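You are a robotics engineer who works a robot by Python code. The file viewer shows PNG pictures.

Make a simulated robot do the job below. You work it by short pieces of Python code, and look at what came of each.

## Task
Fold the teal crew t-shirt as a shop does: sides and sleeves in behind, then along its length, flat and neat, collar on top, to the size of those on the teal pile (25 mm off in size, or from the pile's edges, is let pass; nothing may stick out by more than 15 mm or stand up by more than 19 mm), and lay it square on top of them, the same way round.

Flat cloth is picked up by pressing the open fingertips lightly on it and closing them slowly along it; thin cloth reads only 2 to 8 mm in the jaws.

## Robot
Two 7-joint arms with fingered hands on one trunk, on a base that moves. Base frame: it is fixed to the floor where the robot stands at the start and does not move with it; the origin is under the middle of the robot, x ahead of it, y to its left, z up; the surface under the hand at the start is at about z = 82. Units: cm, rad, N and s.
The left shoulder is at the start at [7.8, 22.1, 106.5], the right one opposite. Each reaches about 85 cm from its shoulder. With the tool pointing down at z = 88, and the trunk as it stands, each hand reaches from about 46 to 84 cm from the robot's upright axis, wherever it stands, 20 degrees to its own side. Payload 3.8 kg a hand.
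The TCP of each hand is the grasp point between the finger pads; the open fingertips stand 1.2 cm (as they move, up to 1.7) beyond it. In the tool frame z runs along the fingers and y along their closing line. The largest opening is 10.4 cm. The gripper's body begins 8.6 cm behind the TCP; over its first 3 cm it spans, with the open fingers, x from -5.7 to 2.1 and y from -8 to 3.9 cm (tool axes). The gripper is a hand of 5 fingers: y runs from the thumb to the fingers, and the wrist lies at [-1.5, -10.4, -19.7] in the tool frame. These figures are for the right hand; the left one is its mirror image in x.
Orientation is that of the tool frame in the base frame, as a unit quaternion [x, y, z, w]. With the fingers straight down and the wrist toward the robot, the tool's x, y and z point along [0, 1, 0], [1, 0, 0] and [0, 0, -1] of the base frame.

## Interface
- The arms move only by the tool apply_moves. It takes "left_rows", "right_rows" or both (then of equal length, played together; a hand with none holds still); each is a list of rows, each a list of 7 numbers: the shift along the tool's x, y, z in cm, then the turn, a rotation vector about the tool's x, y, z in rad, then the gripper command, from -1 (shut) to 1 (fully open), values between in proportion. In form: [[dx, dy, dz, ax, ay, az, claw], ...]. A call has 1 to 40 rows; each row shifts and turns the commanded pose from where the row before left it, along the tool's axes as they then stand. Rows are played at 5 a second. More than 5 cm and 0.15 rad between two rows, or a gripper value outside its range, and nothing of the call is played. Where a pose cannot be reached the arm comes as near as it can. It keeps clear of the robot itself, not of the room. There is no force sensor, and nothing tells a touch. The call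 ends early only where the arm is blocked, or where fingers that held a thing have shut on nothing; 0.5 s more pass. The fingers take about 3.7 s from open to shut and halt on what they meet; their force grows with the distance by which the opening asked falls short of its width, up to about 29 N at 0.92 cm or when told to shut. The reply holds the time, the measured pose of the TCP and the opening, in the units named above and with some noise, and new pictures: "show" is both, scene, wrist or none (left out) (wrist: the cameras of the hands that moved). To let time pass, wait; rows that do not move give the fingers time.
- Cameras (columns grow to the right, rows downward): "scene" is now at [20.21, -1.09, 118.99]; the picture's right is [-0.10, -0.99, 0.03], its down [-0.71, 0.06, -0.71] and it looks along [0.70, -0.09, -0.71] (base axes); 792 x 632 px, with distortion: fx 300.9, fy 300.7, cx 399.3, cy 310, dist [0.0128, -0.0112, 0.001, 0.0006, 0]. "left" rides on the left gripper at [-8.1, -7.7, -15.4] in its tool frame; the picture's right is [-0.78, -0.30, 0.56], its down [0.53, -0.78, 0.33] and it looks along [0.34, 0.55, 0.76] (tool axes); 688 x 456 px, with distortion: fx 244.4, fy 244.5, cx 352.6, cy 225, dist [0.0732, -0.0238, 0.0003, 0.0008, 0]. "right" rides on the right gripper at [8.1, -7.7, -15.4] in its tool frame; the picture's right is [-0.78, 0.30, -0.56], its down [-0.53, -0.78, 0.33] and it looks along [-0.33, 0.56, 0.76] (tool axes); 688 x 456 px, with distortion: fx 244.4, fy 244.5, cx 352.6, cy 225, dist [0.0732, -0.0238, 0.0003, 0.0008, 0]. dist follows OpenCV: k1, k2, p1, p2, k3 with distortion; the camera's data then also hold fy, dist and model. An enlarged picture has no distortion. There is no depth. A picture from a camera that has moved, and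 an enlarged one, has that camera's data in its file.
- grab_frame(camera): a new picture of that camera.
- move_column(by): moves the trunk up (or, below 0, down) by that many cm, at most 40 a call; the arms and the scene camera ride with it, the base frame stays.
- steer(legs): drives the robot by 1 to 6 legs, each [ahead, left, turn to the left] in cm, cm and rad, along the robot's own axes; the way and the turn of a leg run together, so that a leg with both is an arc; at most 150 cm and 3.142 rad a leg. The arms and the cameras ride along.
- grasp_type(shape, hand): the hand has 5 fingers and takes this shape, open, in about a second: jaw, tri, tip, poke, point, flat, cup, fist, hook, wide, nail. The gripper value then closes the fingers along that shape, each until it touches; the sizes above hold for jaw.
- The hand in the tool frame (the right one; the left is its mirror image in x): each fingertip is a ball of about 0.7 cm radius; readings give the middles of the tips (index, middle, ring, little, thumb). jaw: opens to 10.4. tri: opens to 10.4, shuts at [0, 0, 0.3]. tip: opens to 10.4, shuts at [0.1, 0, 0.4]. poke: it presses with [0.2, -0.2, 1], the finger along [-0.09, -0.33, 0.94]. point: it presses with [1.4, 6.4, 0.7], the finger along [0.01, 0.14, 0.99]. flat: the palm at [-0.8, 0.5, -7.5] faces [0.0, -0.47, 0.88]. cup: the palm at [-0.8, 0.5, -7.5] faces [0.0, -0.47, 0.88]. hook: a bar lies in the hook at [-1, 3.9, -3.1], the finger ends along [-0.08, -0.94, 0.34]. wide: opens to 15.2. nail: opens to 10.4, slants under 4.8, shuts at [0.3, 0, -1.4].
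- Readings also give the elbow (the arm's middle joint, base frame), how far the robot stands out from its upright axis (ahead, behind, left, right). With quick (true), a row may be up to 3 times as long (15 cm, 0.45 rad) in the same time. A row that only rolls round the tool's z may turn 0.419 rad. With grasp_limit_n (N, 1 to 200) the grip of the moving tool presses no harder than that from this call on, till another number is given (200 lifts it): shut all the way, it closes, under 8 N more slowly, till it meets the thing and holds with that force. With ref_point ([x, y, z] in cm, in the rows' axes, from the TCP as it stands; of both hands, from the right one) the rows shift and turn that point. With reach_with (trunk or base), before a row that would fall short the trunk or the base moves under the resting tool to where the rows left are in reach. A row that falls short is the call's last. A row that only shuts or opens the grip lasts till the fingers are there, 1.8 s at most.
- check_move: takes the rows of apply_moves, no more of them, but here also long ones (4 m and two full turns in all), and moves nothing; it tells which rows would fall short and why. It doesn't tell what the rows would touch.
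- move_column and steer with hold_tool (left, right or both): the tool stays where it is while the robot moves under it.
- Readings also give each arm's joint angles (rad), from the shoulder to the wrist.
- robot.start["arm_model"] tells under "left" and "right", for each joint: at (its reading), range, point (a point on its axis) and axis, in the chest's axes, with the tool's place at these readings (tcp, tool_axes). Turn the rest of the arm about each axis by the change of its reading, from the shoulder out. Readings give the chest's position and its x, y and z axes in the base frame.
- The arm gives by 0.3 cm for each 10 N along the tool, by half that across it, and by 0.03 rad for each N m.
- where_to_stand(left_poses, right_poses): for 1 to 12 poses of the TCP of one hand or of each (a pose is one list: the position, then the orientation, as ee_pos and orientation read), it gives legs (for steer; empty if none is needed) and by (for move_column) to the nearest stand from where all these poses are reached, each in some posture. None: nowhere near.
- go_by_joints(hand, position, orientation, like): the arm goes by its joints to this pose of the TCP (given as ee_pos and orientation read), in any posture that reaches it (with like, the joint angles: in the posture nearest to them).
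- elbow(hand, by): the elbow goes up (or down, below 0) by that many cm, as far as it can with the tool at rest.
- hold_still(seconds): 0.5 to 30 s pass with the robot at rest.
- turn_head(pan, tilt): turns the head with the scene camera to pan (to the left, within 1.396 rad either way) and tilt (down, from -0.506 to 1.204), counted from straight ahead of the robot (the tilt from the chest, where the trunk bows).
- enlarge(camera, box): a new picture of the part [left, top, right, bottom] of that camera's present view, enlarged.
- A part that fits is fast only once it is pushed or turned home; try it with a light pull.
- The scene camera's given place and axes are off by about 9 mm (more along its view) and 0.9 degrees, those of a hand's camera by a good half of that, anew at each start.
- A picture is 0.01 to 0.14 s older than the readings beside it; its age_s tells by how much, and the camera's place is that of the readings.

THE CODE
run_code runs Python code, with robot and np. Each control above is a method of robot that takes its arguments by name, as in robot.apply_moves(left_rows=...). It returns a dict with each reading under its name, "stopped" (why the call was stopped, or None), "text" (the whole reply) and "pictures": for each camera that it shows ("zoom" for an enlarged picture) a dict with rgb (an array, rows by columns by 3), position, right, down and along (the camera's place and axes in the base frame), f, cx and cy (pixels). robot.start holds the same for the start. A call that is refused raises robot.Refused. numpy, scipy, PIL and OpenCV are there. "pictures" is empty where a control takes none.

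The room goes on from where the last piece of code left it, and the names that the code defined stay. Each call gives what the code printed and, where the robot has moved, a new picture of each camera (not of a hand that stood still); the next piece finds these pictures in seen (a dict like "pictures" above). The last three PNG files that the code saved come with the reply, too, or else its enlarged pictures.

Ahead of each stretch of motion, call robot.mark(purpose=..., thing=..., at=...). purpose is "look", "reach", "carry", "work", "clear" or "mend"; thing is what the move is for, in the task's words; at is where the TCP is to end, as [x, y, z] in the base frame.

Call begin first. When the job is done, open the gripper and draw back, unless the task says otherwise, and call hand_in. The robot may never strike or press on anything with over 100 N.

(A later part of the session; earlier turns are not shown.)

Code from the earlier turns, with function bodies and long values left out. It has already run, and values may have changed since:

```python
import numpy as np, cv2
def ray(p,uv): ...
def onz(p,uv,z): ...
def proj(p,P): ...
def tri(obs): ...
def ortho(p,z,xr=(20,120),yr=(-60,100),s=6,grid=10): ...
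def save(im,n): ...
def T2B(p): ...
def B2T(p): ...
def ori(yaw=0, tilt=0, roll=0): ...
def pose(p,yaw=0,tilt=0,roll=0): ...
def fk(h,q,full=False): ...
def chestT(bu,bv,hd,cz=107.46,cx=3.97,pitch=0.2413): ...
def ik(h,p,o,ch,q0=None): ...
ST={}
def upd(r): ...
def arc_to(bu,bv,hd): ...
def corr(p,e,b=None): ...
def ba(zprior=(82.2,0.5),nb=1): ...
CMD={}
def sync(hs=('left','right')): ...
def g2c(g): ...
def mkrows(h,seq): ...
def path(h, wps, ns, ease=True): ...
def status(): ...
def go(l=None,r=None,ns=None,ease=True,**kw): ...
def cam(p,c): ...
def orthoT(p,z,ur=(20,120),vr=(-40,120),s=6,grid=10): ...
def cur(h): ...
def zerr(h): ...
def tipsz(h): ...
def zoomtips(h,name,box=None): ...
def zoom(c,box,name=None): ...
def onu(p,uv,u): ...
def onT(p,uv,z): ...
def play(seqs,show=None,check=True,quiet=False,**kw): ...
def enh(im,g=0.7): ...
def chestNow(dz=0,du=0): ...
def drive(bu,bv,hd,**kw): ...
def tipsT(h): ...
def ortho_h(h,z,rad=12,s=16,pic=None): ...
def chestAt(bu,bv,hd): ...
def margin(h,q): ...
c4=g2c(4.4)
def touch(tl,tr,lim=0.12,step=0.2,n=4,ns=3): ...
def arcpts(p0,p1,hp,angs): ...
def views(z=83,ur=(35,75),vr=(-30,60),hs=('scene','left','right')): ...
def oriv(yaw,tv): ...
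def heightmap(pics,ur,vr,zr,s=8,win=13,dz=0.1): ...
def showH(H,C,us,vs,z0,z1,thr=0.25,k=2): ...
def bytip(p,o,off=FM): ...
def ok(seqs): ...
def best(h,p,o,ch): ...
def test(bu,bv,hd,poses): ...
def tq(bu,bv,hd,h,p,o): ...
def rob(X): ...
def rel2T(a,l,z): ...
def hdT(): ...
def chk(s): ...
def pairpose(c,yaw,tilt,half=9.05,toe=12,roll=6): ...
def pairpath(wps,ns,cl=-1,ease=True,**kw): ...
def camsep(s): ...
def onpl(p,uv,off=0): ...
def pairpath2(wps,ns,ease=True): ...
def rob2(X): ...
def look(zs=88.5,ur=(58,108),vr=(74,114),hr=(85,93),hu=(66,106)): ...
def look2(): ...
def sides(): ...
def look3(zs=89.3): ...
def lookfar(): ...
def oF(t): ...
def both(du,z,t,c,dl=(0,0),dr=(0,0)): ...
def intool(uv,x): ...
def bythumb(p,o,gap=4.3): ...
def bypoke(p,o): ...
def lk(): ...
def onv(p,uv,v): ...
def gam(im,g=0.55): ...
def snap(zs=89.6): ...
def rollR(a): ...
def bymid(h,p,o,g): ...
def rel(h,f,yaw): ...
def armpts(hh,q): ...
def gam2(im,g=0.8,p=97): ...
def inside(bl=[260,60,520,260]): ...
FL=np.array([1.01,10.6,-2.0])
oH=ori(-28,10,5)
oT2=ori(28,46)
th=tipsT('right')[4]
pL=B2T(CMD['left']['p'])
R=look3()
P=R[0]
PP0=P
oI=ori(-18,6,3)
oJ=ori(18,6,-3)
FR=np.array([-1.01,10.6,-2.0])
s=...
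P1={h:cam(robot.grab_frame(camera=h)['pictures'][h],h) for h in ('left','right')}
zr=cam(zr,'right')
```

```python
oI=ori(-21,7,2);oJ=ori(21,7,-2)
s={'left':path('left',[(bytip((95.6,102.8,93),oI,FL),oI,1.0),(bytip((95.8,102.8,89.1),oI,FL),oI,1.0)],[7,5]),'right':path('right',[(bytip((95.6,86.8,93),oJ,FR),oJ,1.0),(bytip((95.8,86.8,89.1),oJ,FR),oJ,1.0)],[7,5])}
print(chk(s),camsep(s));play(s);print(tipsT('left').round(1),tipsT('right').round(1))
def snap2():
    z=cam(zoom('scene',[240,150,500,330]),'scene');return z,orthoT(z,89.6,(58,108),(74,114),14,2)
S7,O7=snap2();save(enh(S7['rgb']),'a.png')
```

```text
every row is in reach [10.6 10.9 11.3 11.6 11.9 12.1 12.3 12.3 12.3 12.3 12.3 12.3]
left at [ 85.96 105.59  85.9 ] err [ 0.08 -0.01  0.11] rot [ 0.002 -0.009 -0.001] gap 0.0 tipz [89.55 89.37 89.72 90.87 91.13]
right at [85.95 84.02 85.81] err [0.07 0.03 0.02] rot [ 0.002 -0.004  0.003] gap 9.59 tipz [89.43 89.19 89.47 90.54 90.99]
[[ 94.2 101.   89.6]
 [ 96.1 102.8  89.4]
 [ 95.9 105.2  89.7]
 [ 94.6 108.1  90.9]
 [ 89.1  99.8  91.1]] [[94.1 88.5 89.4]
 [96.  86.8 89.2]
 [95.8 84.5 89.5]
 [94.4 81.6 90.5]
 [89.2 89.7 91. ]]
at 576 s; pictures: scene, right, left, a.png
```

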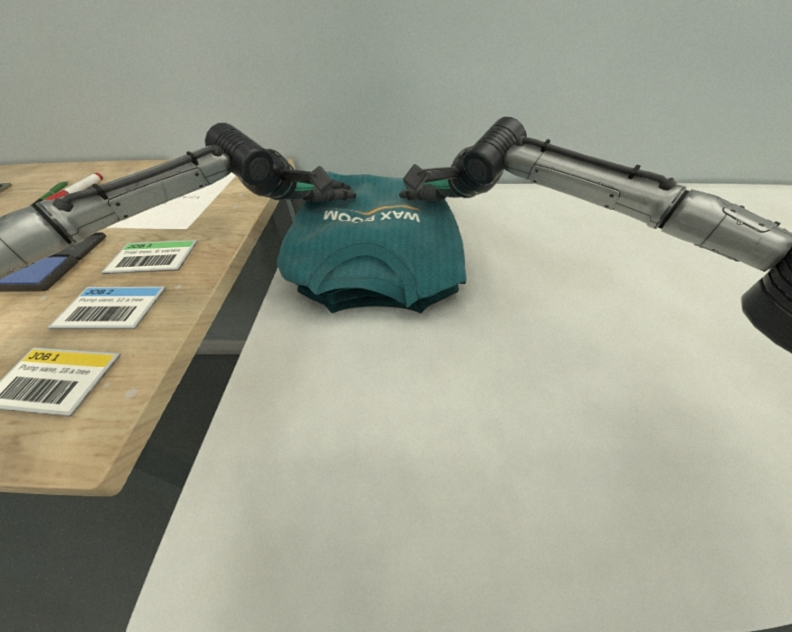

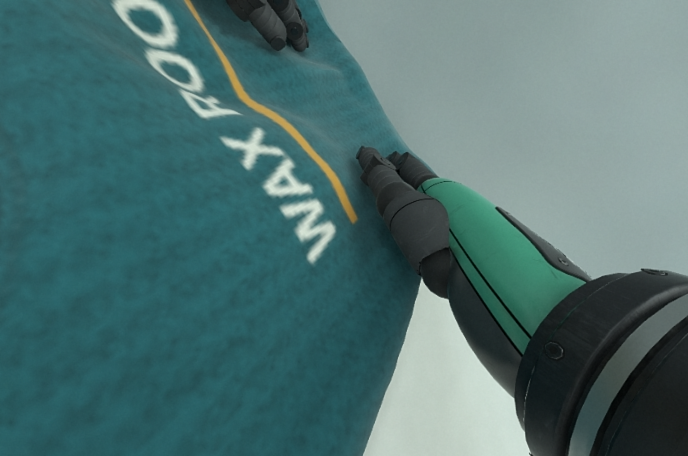

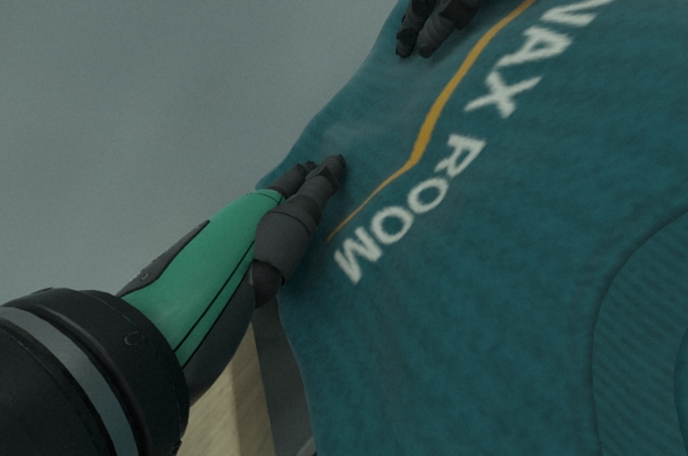

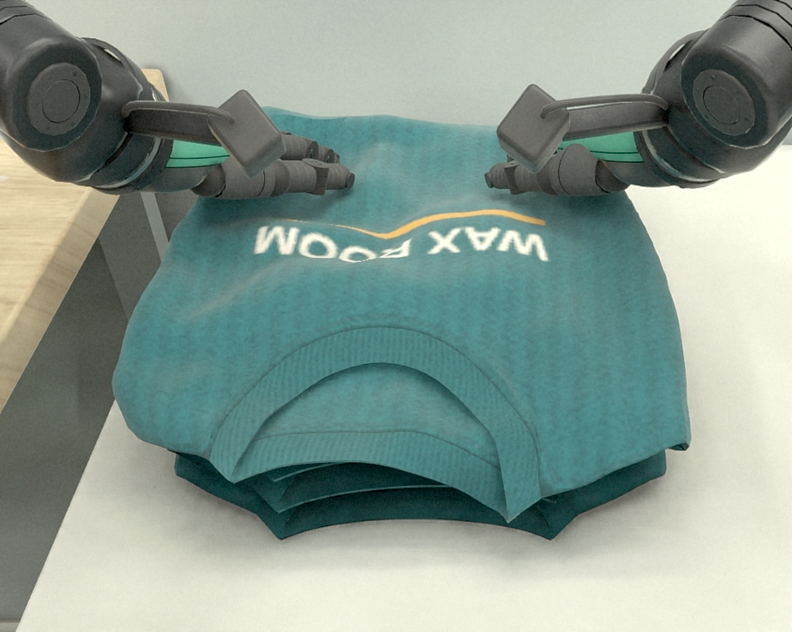

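```python
robot.mark(purpose='carry',thing='teal crew t-shirt: square it on the pile',at=T2B(bytip((98.7,102.8,88.7),oI,FL)).tolist())
s={'left':path('left',[(bytip((95.8,102.8,88.7),oI,FL),oI,1.0)],[2]),'right':path('right',[(bytip((95.8,86.8,88.5),oJ,FR),oJ,1.0)],[2])};play(s)
s={'left':path('left',[(bytip((98.7,102.7,88.7),oI,FL),oI,1.0)],[10]),'right':path('right',[(bytip((98.7,86.7,88.5),oJ,FR),oJ,1.0)],[10])}
print(chk(s));play(s);print(tipsT('left').round(1),tipsT('right').round(1))
S8,O8=snap2();save(enh(S8['rgb']),'a.png');save(np.hstack([enh(O7),enh(O8)]),'v.png')
```

```text
left at [ 85.99 105.55  85.71] err [ 0.11 -0.05  0.32] rot [-0.003 -0.017  0.001] gap 9.59 tipz [89.49 89.26 89.55 90.73 90.99]
right at [85.95 84.   85.44] err [0.07 0.   0.25] rot [ 0.004 -0.015 -0.   ] gap 9.59 tipz [89.31 89.01 89.41 90.26 90.67]
every row is in reach
left at [ 88.76 105.49  85.73] err [-0.02 -0.01  0.34] rot [-0.004 -0.021 -0.005] gap 0.0 tipz [89.52 89.33 89.62 90.78 91.03]
right at [88.75 84.03 85.49] err [-0.03  0.13  0.3 ] rot [ 0.005 -0.018  0.007] gap 9.59 tipz [89.21 88.89 89.58 90.33 90.73]
[[ 96.9 100.9  89.5]
 [ 98.8 102.7  89.3]
 [ 98.6 105.1  89.6]
 [ 97.3 108.   90.8]
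 [ 91.8  99.7  91. ]] [[96.8 88.6 89.2]
 [98.6 86.8 88.9]
 [98.7 84.5 89.6]
 [97.2 81.6 90.3]
 [91.9 89.7 90.7]]
at 579 s; pictures: scene, right, left, a.png, v.png
```

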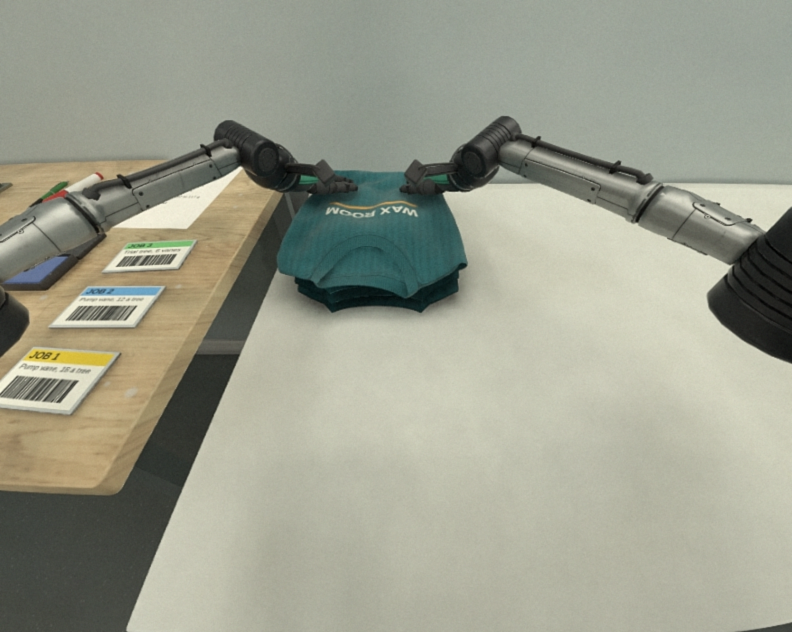

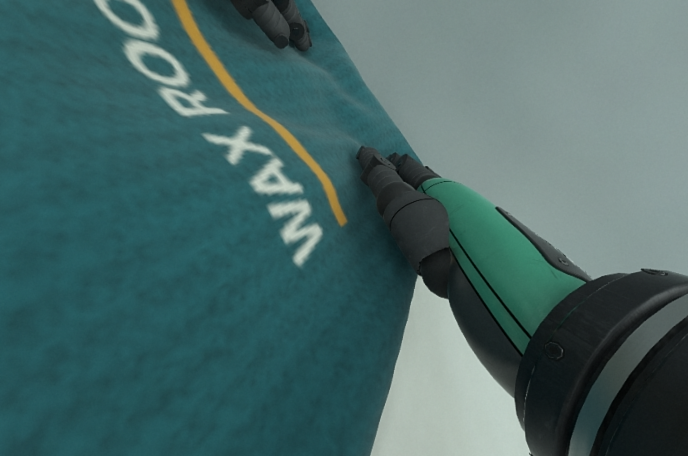

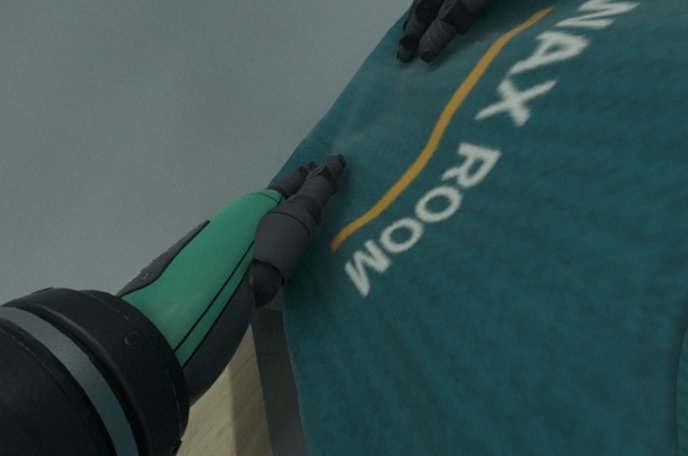

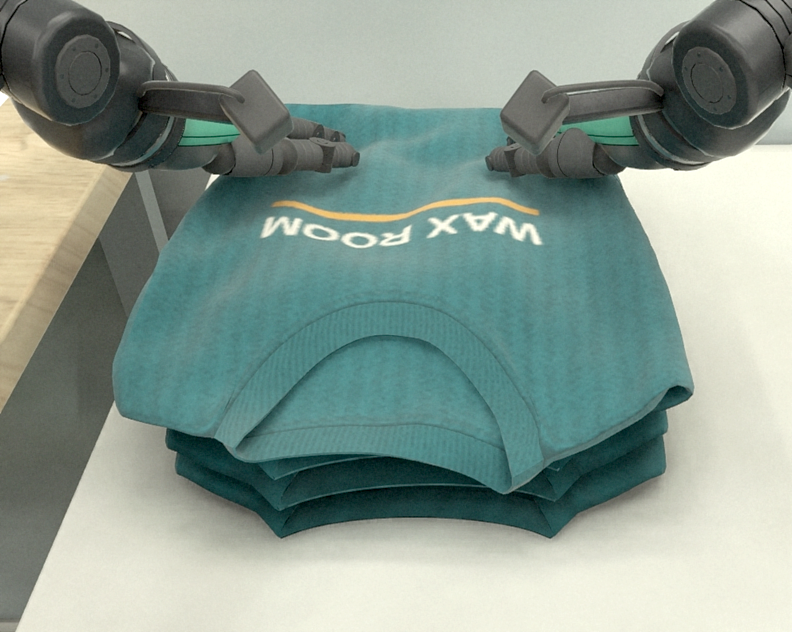

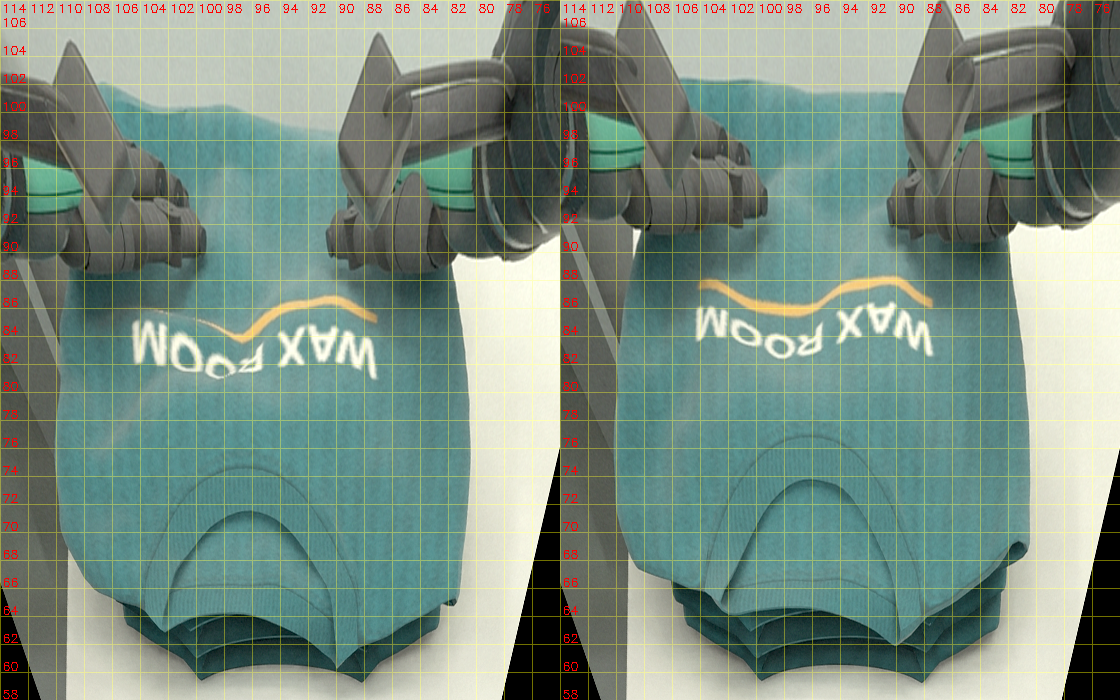

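```python
robot.mark(purpose='clear',thing='teal crew t-shirt',at=T2B([80,112,102]).tolist())
pL=B2T(CMD['left']['p']);pR=B2T(CMD['right']['p'])
s={'left':path('left',[(pL+[-0.3,0,4],oI,1.0),((83,112,101),ori(-24,-6),1.0)],[4,8]),'right':path('right',[(pR+[-0.3,0,4],oJ,1.0),((83,77,101),ori(24,-6),1.0)],[4,8])}
print(chk(s));play(s)
P2={h:cam(robot.grab_frame(camera=h)['pictures'][h],h) for h in ('left','right')}
print([B2T(P2[h]['position']).round(1) for h in P2])
save(np.hstack([enh(orthoT(P2[h],89.3,(59,107),(74,114),16,2)) for h in ('left','right')]),'v.png')
S9,O9=snap2();save(enh(S9['rgb']),'a.png')
```

```text
every row is in reach
left at [ 83.09 111.97 101.05] err [ 0.09 -0.03  0.05] rot [-0.    -0.002  0.002] gap 9.59 tipz [102.6  101.96 102.36 104.02 105.14]
right at [ 83.09  77.   100.96] err [ 0.09  0.   -0.04] rot [-0.    -0.003  0.   ] gap 0.0 tipz [102.09 101.75 102.37 103.8  104.99]
[array([ 73.7, 106.7, 117.3]), array([ 73.8,  81.9, 117.3])]
at 582 s; pictures: scene, right, left, v.png, a.png
```

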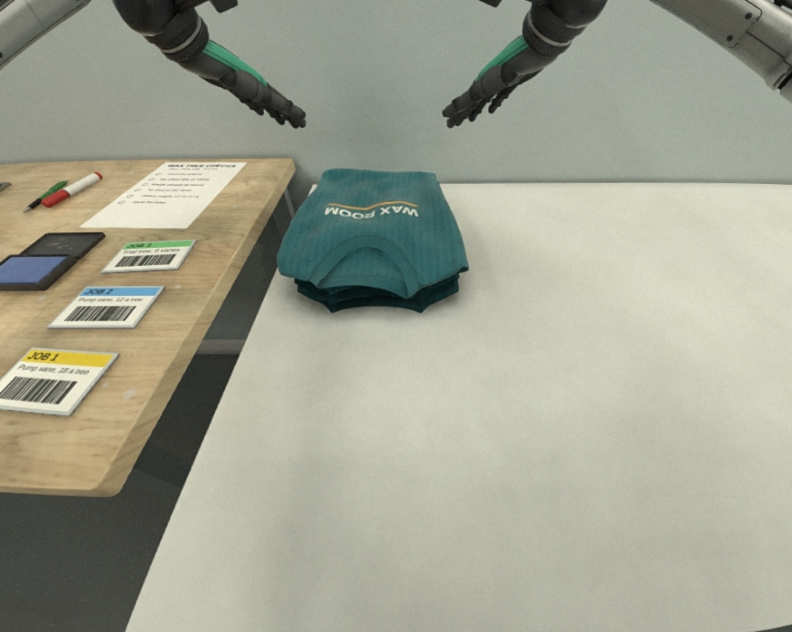

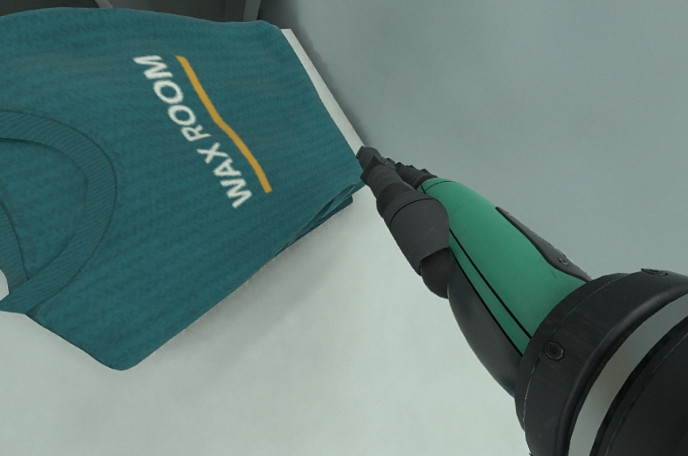

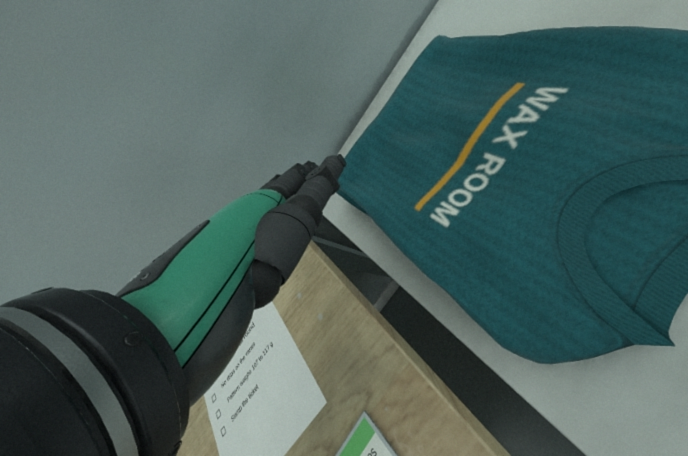

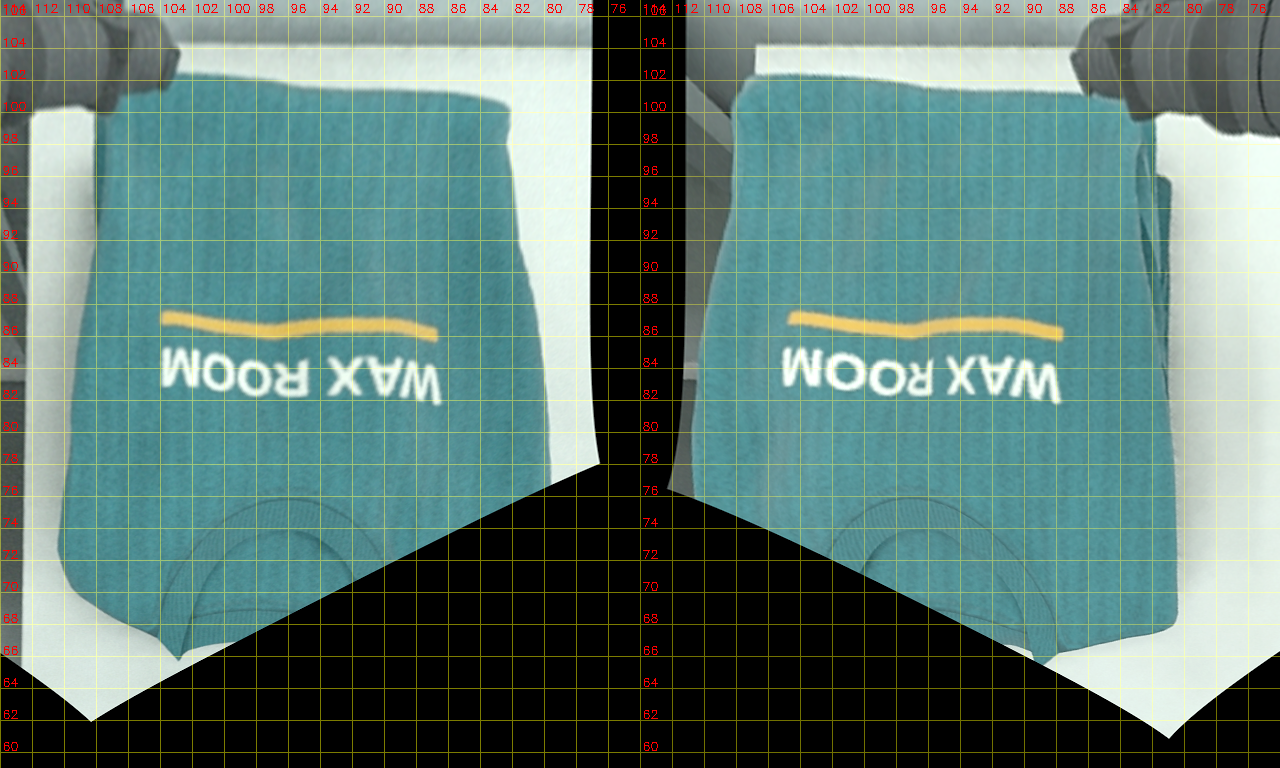

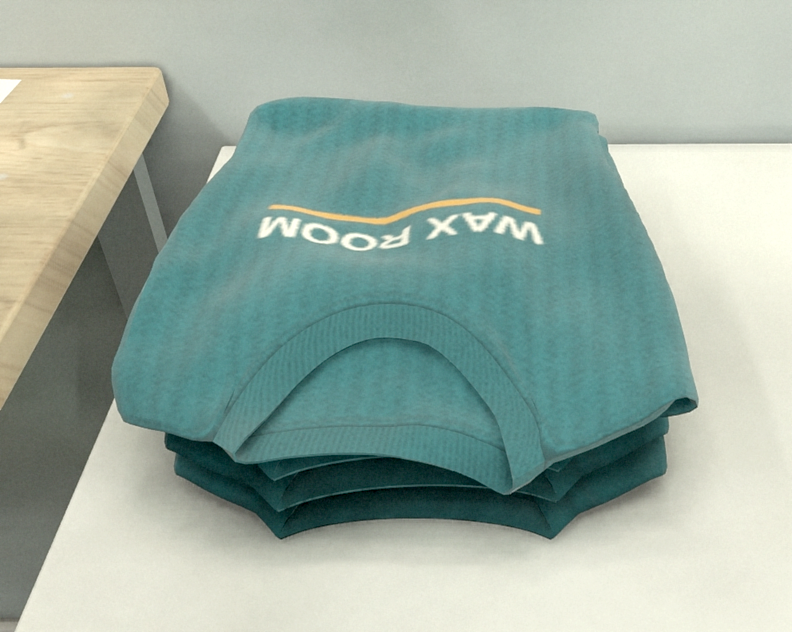

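```python
oH=ori(-28,9,4);oK=ori(33,9,0)
for h,o in (('left',oH),('right',oK)):
    T=B2T(o.apply(np.array(ST[h+'_fingertips'])));print((T-T[1]).round(1).tolist())
robot.mark(purpose='work',thing='left shoulder of the teal t-shirt: slide it in',at=T2B(bytip((74.3,100.2,88.7),oH,FL)).tolist())
s={'left':path('left',[(bytip((76,104,96),oH,FL),oH,1.0),(bytip((74.2,102.5,88.75),oH,FL),oH,1.0)],[9,6]),'right':path('right',[(bytip((71,89,96),oK,FR),oK,1.0),(bytip((69.8,90.4,88.5),oK,FR),oK,1.0)],[9,6])}
print(chk(s),camsep(s).min());play(s);print(tipsT('left').round(1),tipsT('right').round(1))
S10,O10=snap2();save(enh(S10['rgb']),'a.png')
```

```text
[[-2.0, -1.6, 0.2], [0.0, 0.0, 0.0], [0.2, 2.4, 0.3], [-0.7, 5.4, 1.6], [-7.1, -2.3, 1.5]]
[[-2.2, 1.2, 0.0], [0.0, 0.0, 0.0], [0.4, -2.5, 0.4], [-0.3, -5.5, 1.2], [-7.2, 1.3, 2.0]]
every row is in reach 16.5
left at [ 64.92 106.49  85.19] err [ 0.08 -0.    0.14] rot [-0.006 -0.012  0.006] gap 9.59 tipz [89.21 89.22 89.43 90.6  90.49]
right at [60.75 85.73 84.86] err [ 0.01  0.01 -0.01] rot [-0.    -0.006 -0.001] gap 0.0 tipz [88.54 88.56 88.78 89.67 90.34]
[[ 72.4 101.1  89.2]
 [ 74.5 102.7  89.2]
 [ 74.5 105.   89.4]
 [ 73.5 108.   90.6]
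 [ 67.2 100.3  90.5]] [[67.6 91.6 88.5]
 [69.9 90.5 88.6]
 [70.3 88.1 88.8]
 [69.5 84.9 89.7]
 [62.6 91.7 90.3]]
at 586 s; pictures: scene, right, left, a.png
```

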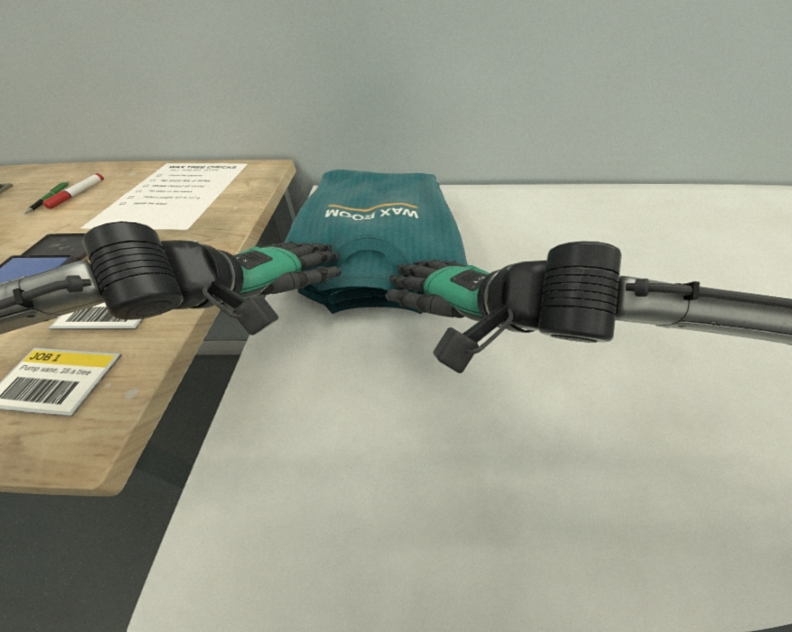

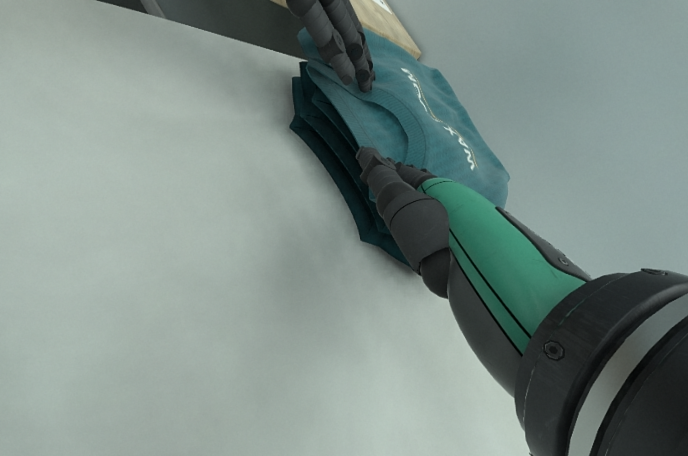

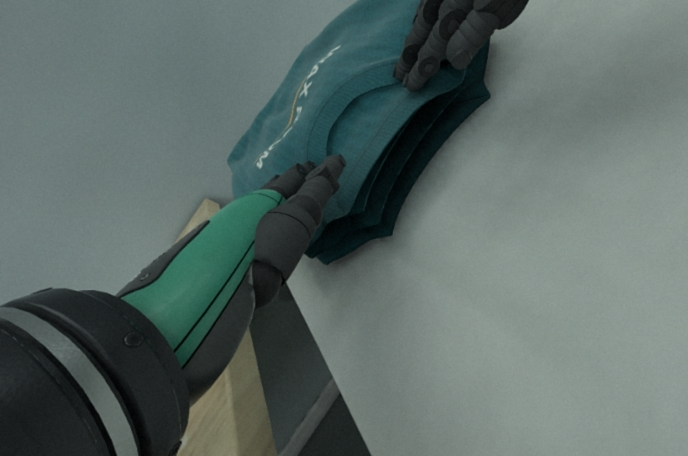

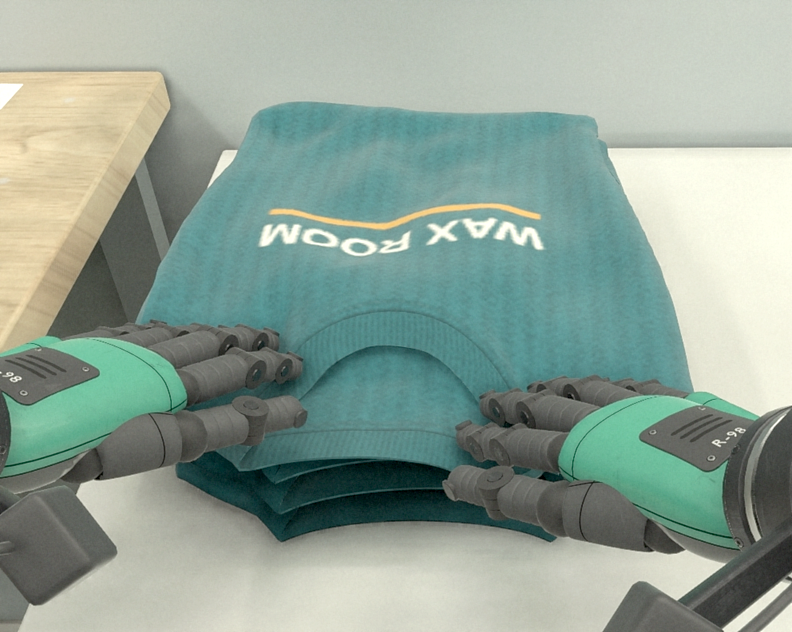

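```python
s={'left':path('left',[(bytip((74.2,102.5,88.72),oH,FL),oH,1.0),(bytip((74.4,100.2,88.72),oH,FL),oH,1.0)],[2,9]),'right':path('right',[(bytip((69.8,90.4,88.15),oK,FR),oK,1.0),(bytip((70.6,88.9,88.15),oK,FR),oK,1.0)],[2,9])}
print(chk(s));play(s)
S11,O11=snap2();save(np.hstack([enh(O10),enh(O11)]),'b.png')
robot.mark(purpose='clear',thing='teal crew t-shirt',at=T2B([78,113,101]).tolist())
pL=B2T(CMD['left']['p']);pR=B2T(CMD['right']['p'])
s={'left':path('left',[(pL+[0,0,4],oH,1.0),((78,114,102),ori(-24,-6),1.0)],[4,9]),'right':path('right',[(pR+[0,0,4],oK,1.0),((78,76,102),ori(24,-6),1.0)],[4,9])}
print(chk(s));play(s)
def over():
    P2={h:cam(robot.grab_frame(camera=h)['pictures'][h],h) for h in ('left','right')}
    print([B2T(P2[h]['position']).round(1) for h in P2])
    save(np.hstack([enh(orthoT(P2[h],89.3,(59,107),(74,114),16,2)) for h in ('left','right')]),'v.png')
    S,O=snap2();save(enh(S['rgb']),'a.png');return P2,S
P3,S12=over()
```

```text
every row is in reach
left at [ 65.17 104.33  85.28] err [0.14 0.13 0.26] rot [-0.008 -0.019  0.009] gap 9.59 tipz [89.37 89.11 89.55 90.75 90.61]
right at [61.57 84.37 84.71] err [0.04 0.16 0.19] rot [ 0.002 -0.016  0.008] gap 0.0 tipz [88.78 88.46 88.79 89.61 90.22]
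every row is in reach
left at [ 78.06 113.99 102.01] err [ 0.06 -0.01  0.01] rot [0.001 0.003 0.002] gap 9.59 tipz [103.47 102.8  103.3  104.94 106.07]
right at [ 78.1   76.   101.94] err [ 0.1  -0.   -0.06] rot [ 0.004 -0.005  0.002] gap 0.0 tipz [103.41 102.79 103.35 104.79 106.  ]
[array([ 68.7, 108.7, 118.3]), array([ 68.7,  80.8, 118.3])]
at 592 s; pictures: scene, right, left, b.png, v.png, a.png
```

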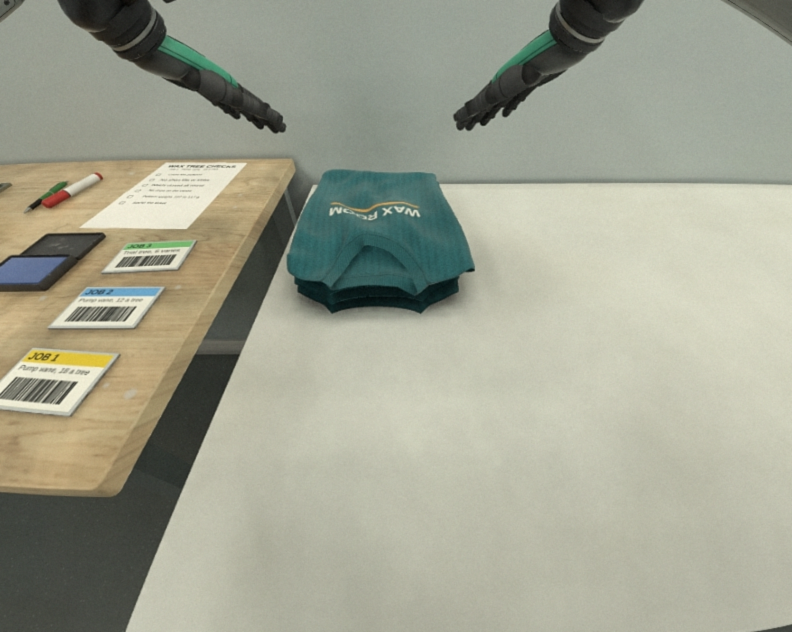

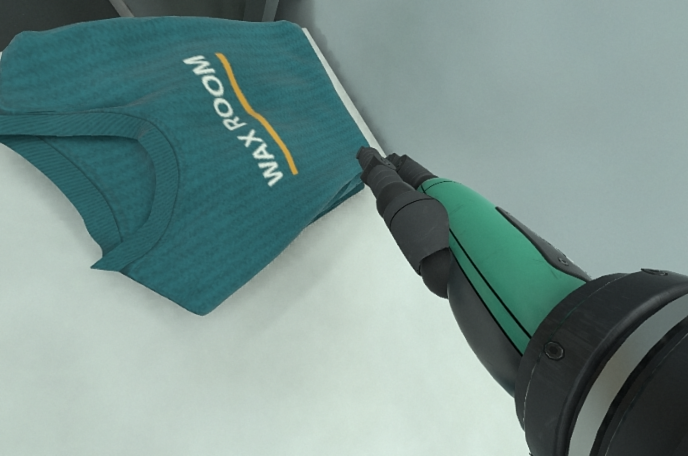

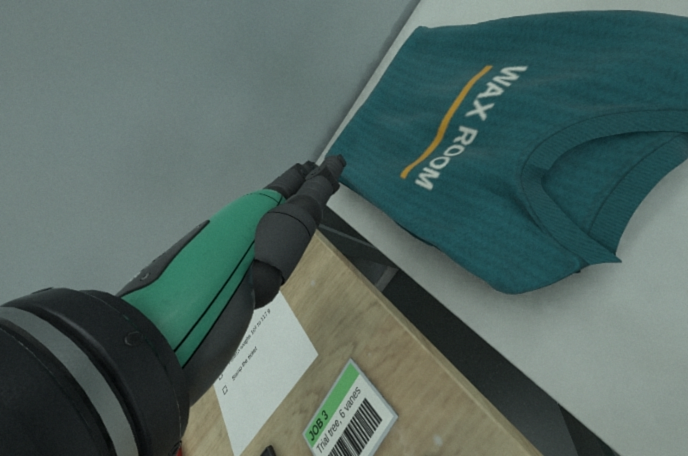

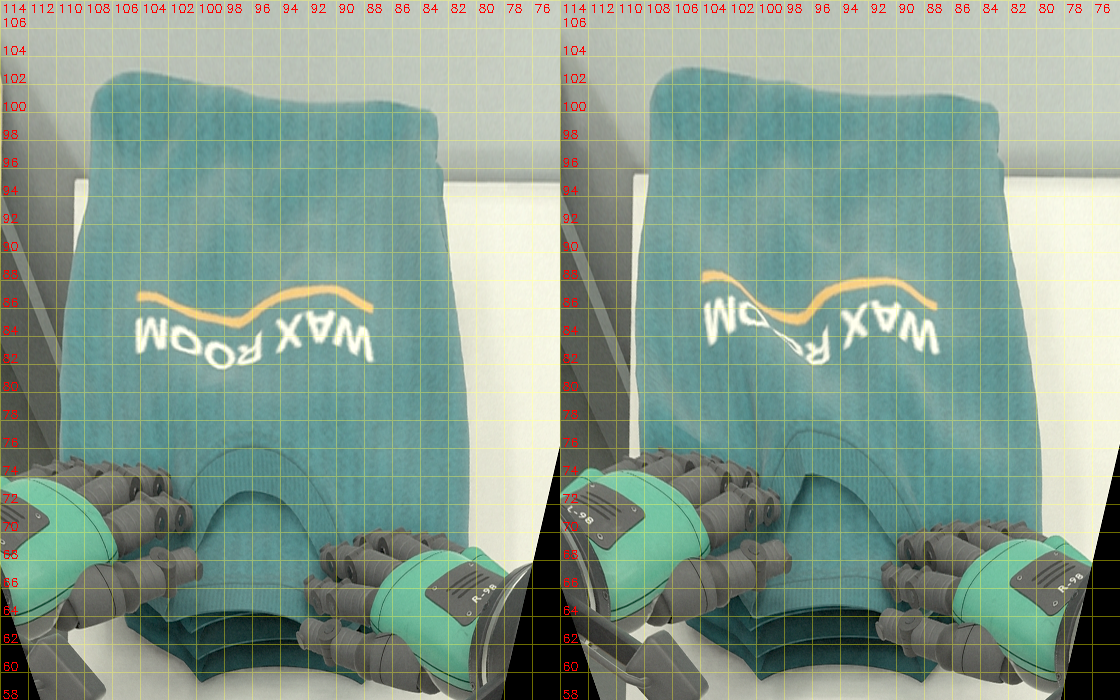

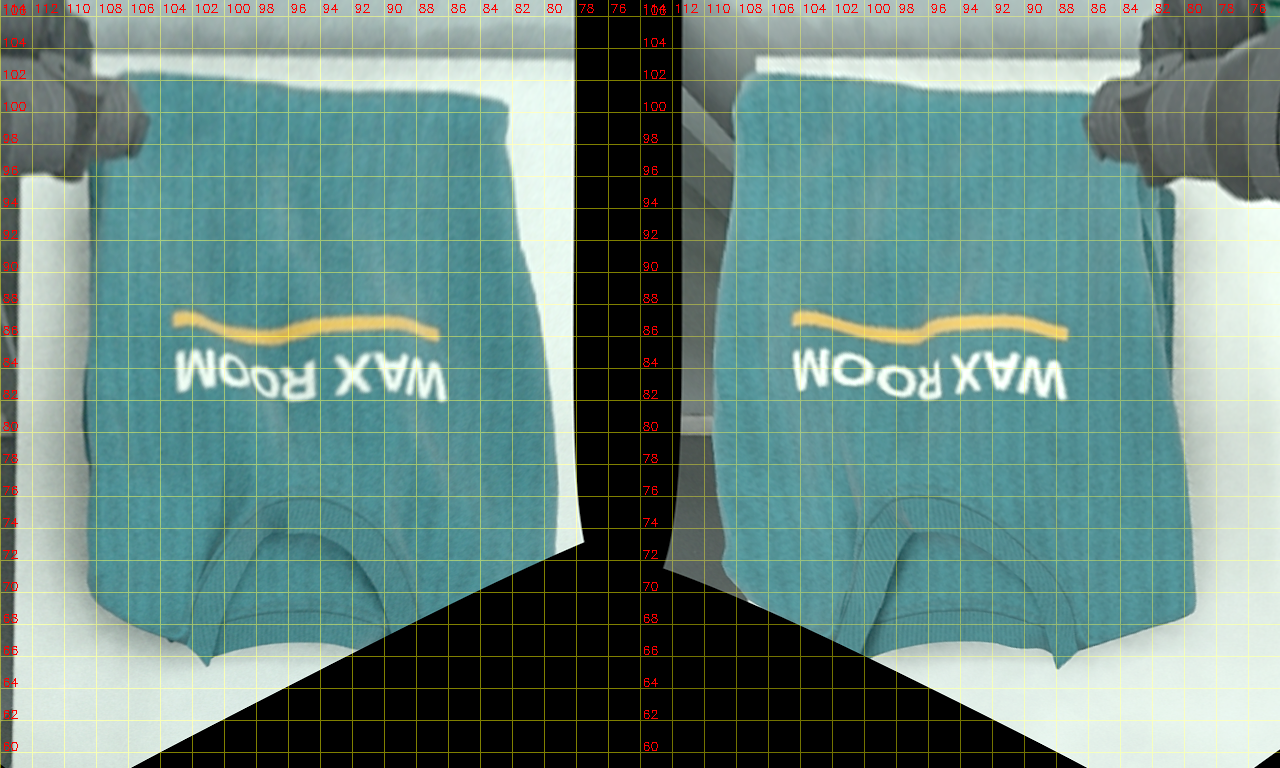

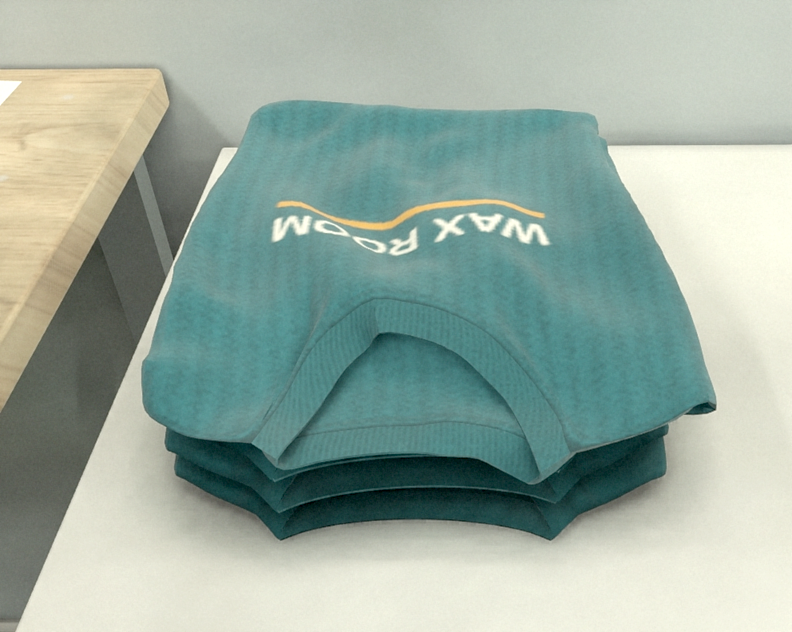

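```python
zl=cam(zoom('left',[340,0,688,320]),'left');zr=cam(zoom('right',[0,0,380,330]),'right')
def heightmap2(pics,ur,vr,zr_,s=8,win=18,dz=0.1):
    # only gradients across v (the baseline), so that edges along v give no false match
    us=np.arange(ur[1],ur[0],-1/s);vs=np.arange(vr[1],vr[0],-1/s);U,W=np.meshgrid(us,vs,indexing='ij')
    G=[cv2.GaussianBlur(np.log(p['rgb'][...,1].astype(np.float32)+5),(0,0),1.2) for p in pics]
    zs=np.arange(zr_[0],zr_[1],dz);sc=[]
    for z in zs:
        X=T2B(np.stack([U.ravel(),W.ravel(),np.full(U.size,z)],1));I=[]
        for p,g in zip(pics,G):
            q=proj(p,X).astype(np.float32);a=cv2.remap(g,q[:,0].reshape(U.shape),q[:,1].reshape(U.shape),cv2.INTER_LINEAR)
            a=cv2.GaussianBlur(a,(0,0),1.0);a=a-cv2.GaussianBlur(a,(int(s*3)|1,1),s*0.5);a=np.clip(a,-0.03,0.03);a=a/np.sqrt(cv2.GaussianBlur(a*a,(0,0),s*0.8)+1e-6);I.append(a)
        sc.append(cv2.GaussianBlur(I[0]*I[1],(0,0),win/2.5))
    sc=np.array(sc);k=sc.argmax(0);return zs[k],sc.max(0),us,vs
H,C,us,vs=heightmap2([zl,zr],(64,103),(78,111),(87.3,93.5));save(showH(H,C,us,vs,87.5,93,thr=0.2,k=3),'h.png')
save(np.hstack([enh(zl['rgb']),enh(zr['rgb'])]),'b.png')
```

```text
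at 592 s; pictures: h.png, b.png
```

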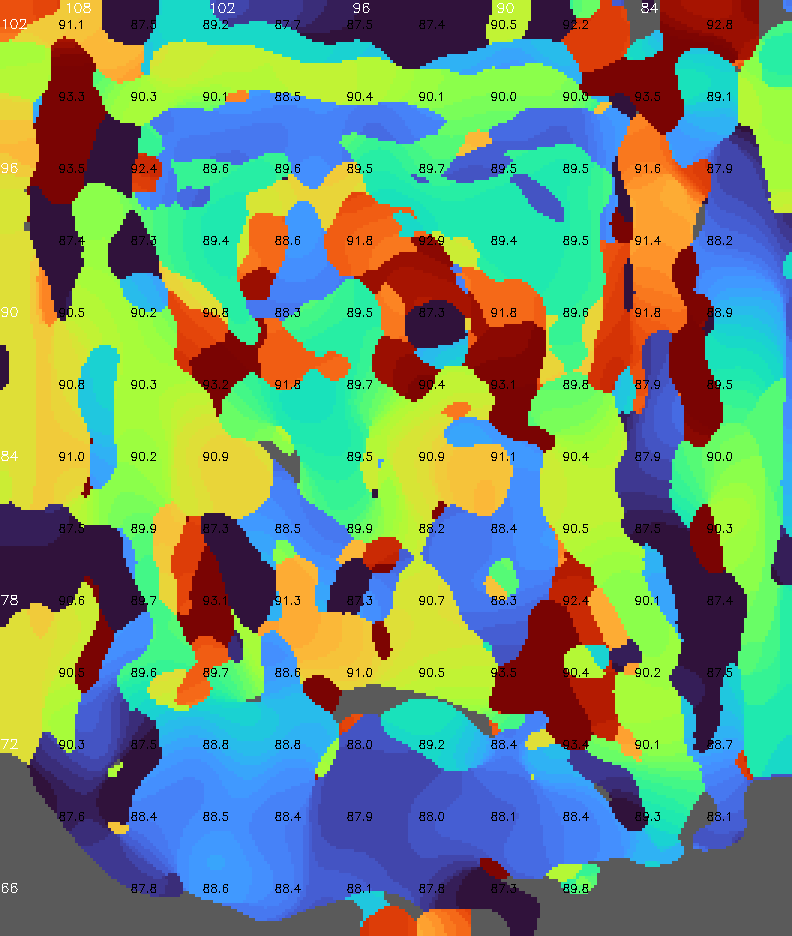

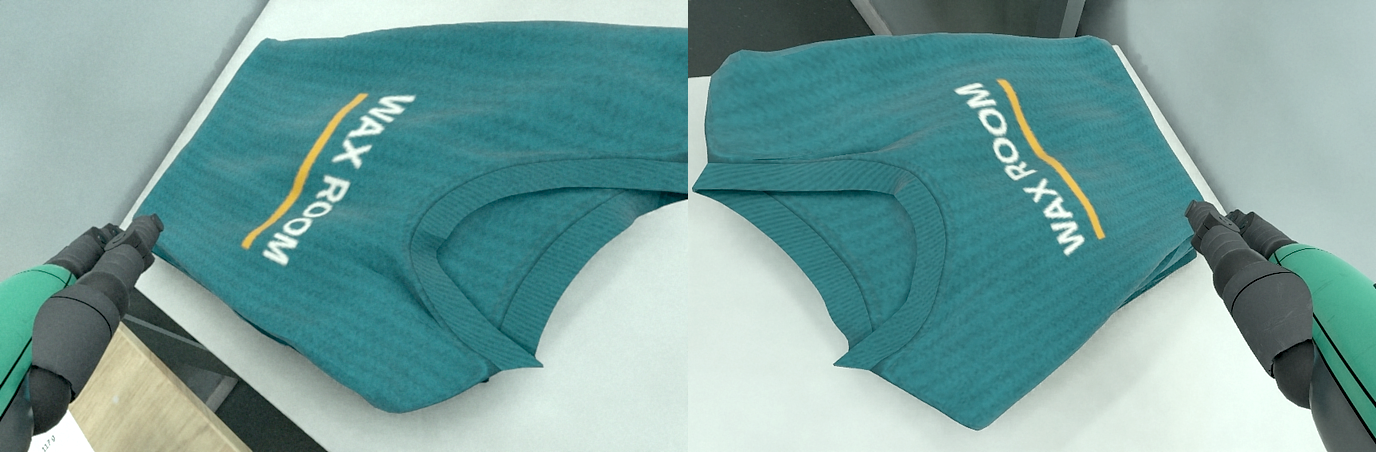

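```python
zs2=cam(zoom('scene',[310,185,440,289]),'scene');save(enh(zs2['rgb']),'a.png')
zl2=cam(zoom('left',[390,50,640,260]),'left');save(enh(zl2['rgb']),'b.png')
zr2=cam(zoom('right',[80,35,320,250]),'right');save(enh(zr2['rgb']),'c.png')
```

```text
at 592 s; pictures: a.png, b.png, c.png
```

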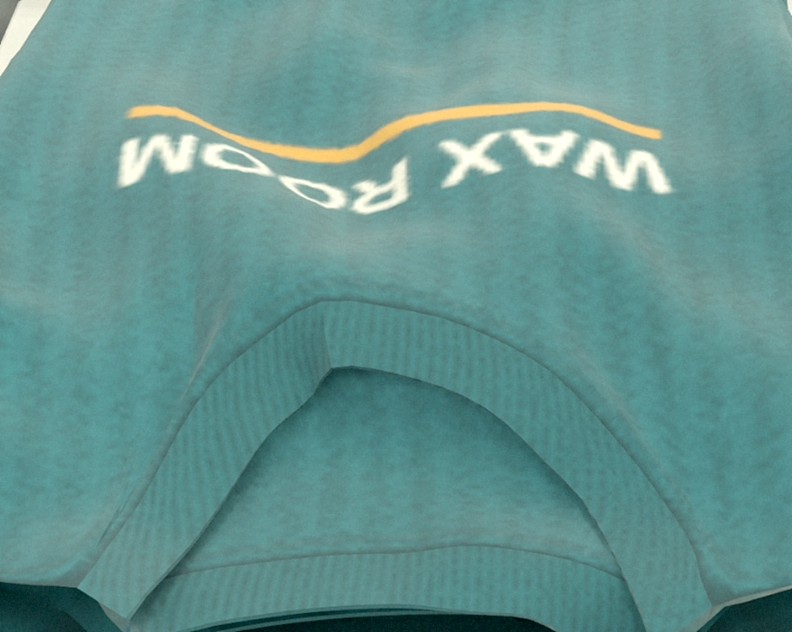

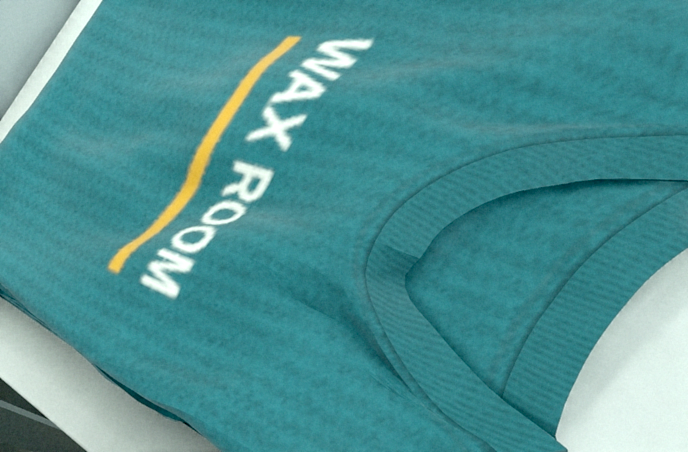

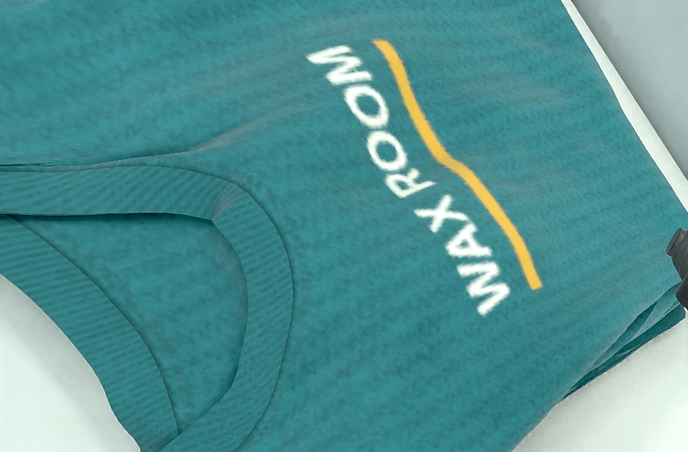

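```python
for n,a,b,c in [('kink in',(331,368),(420,258),(213,220)),('kink out',(322,301),(368,258),(238,184)),('stripe L',(128,113),(113,270),(380,41)),('stripe R',(662,135),(296,38),(535,289)),('X',(472,156),(274,127),(442,222)),('A top',(551,165),(321,92),(458,268)),('O2',(232,158),(192,238),(366,104)),('O1',(312,192),(220,212),(386,152)),('M',(120,186),(173,295),(308,58))]:
    X,e=tri([(zl2,b),(zr2,c)]);X2,e2=tri([(zl2,b),(zr2,c),(zs2,a)]);print(n,B2T(X).round(2),e[0],B2T(X2).round(2))
```

```text
kink in [73.58 96.41 90.16] 0.1 [73.58 96.42 90.05]
kink out [75.26 97.42 90.63] 0.12 [75.28 97.14 90.78]
stripe L [ 86.29 103.38  90.48] 0.06 [ 86.31 103.45  90.4 ]
stripe R [85.58 87.13 89.87] 0.05 [85.59 87.11 89.85]
X [83.01 92.64 90.4 ] 0.09 [82.96 92.73 90.59]
A top [82.18 90.04 90.16] 0.01 [82.06 90.25 90.64]
O2 [83.15 99.86 90.66] 0.04 [83.15 99.9  90.62]
O1 [83.03 97.64 89.72] 0.07 [83.06 97.66 89.59]
M [ 82.09 103.04  90.48] 0.01 [ 82.11 103.1   90.38]
at 592 s; pictures: none, as the robot has not moved
```

```python
zr3=cam(zoom('right',[180,150,380,330]),'right');zl3=cam(zoom('left',[320,170,630,310]),'left')
save(np.hstack([enh(orthoT(zl3,88.8,(64,104),(102,114),22,1)),enh(orthoT(zr3,88.8,(64,104),(76,88),22,1))]),'v.png')
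zr4=zoom('right',[285,160,380,245]);save(enh(zr4['rgb']),'b.png')
zl4=zoom('left',[330,170,470,280]);save(gam(zl4['rgb'],0.7),'c.png')
```

```text
at 592 s; pictures: v.png, b.png, c.png
```

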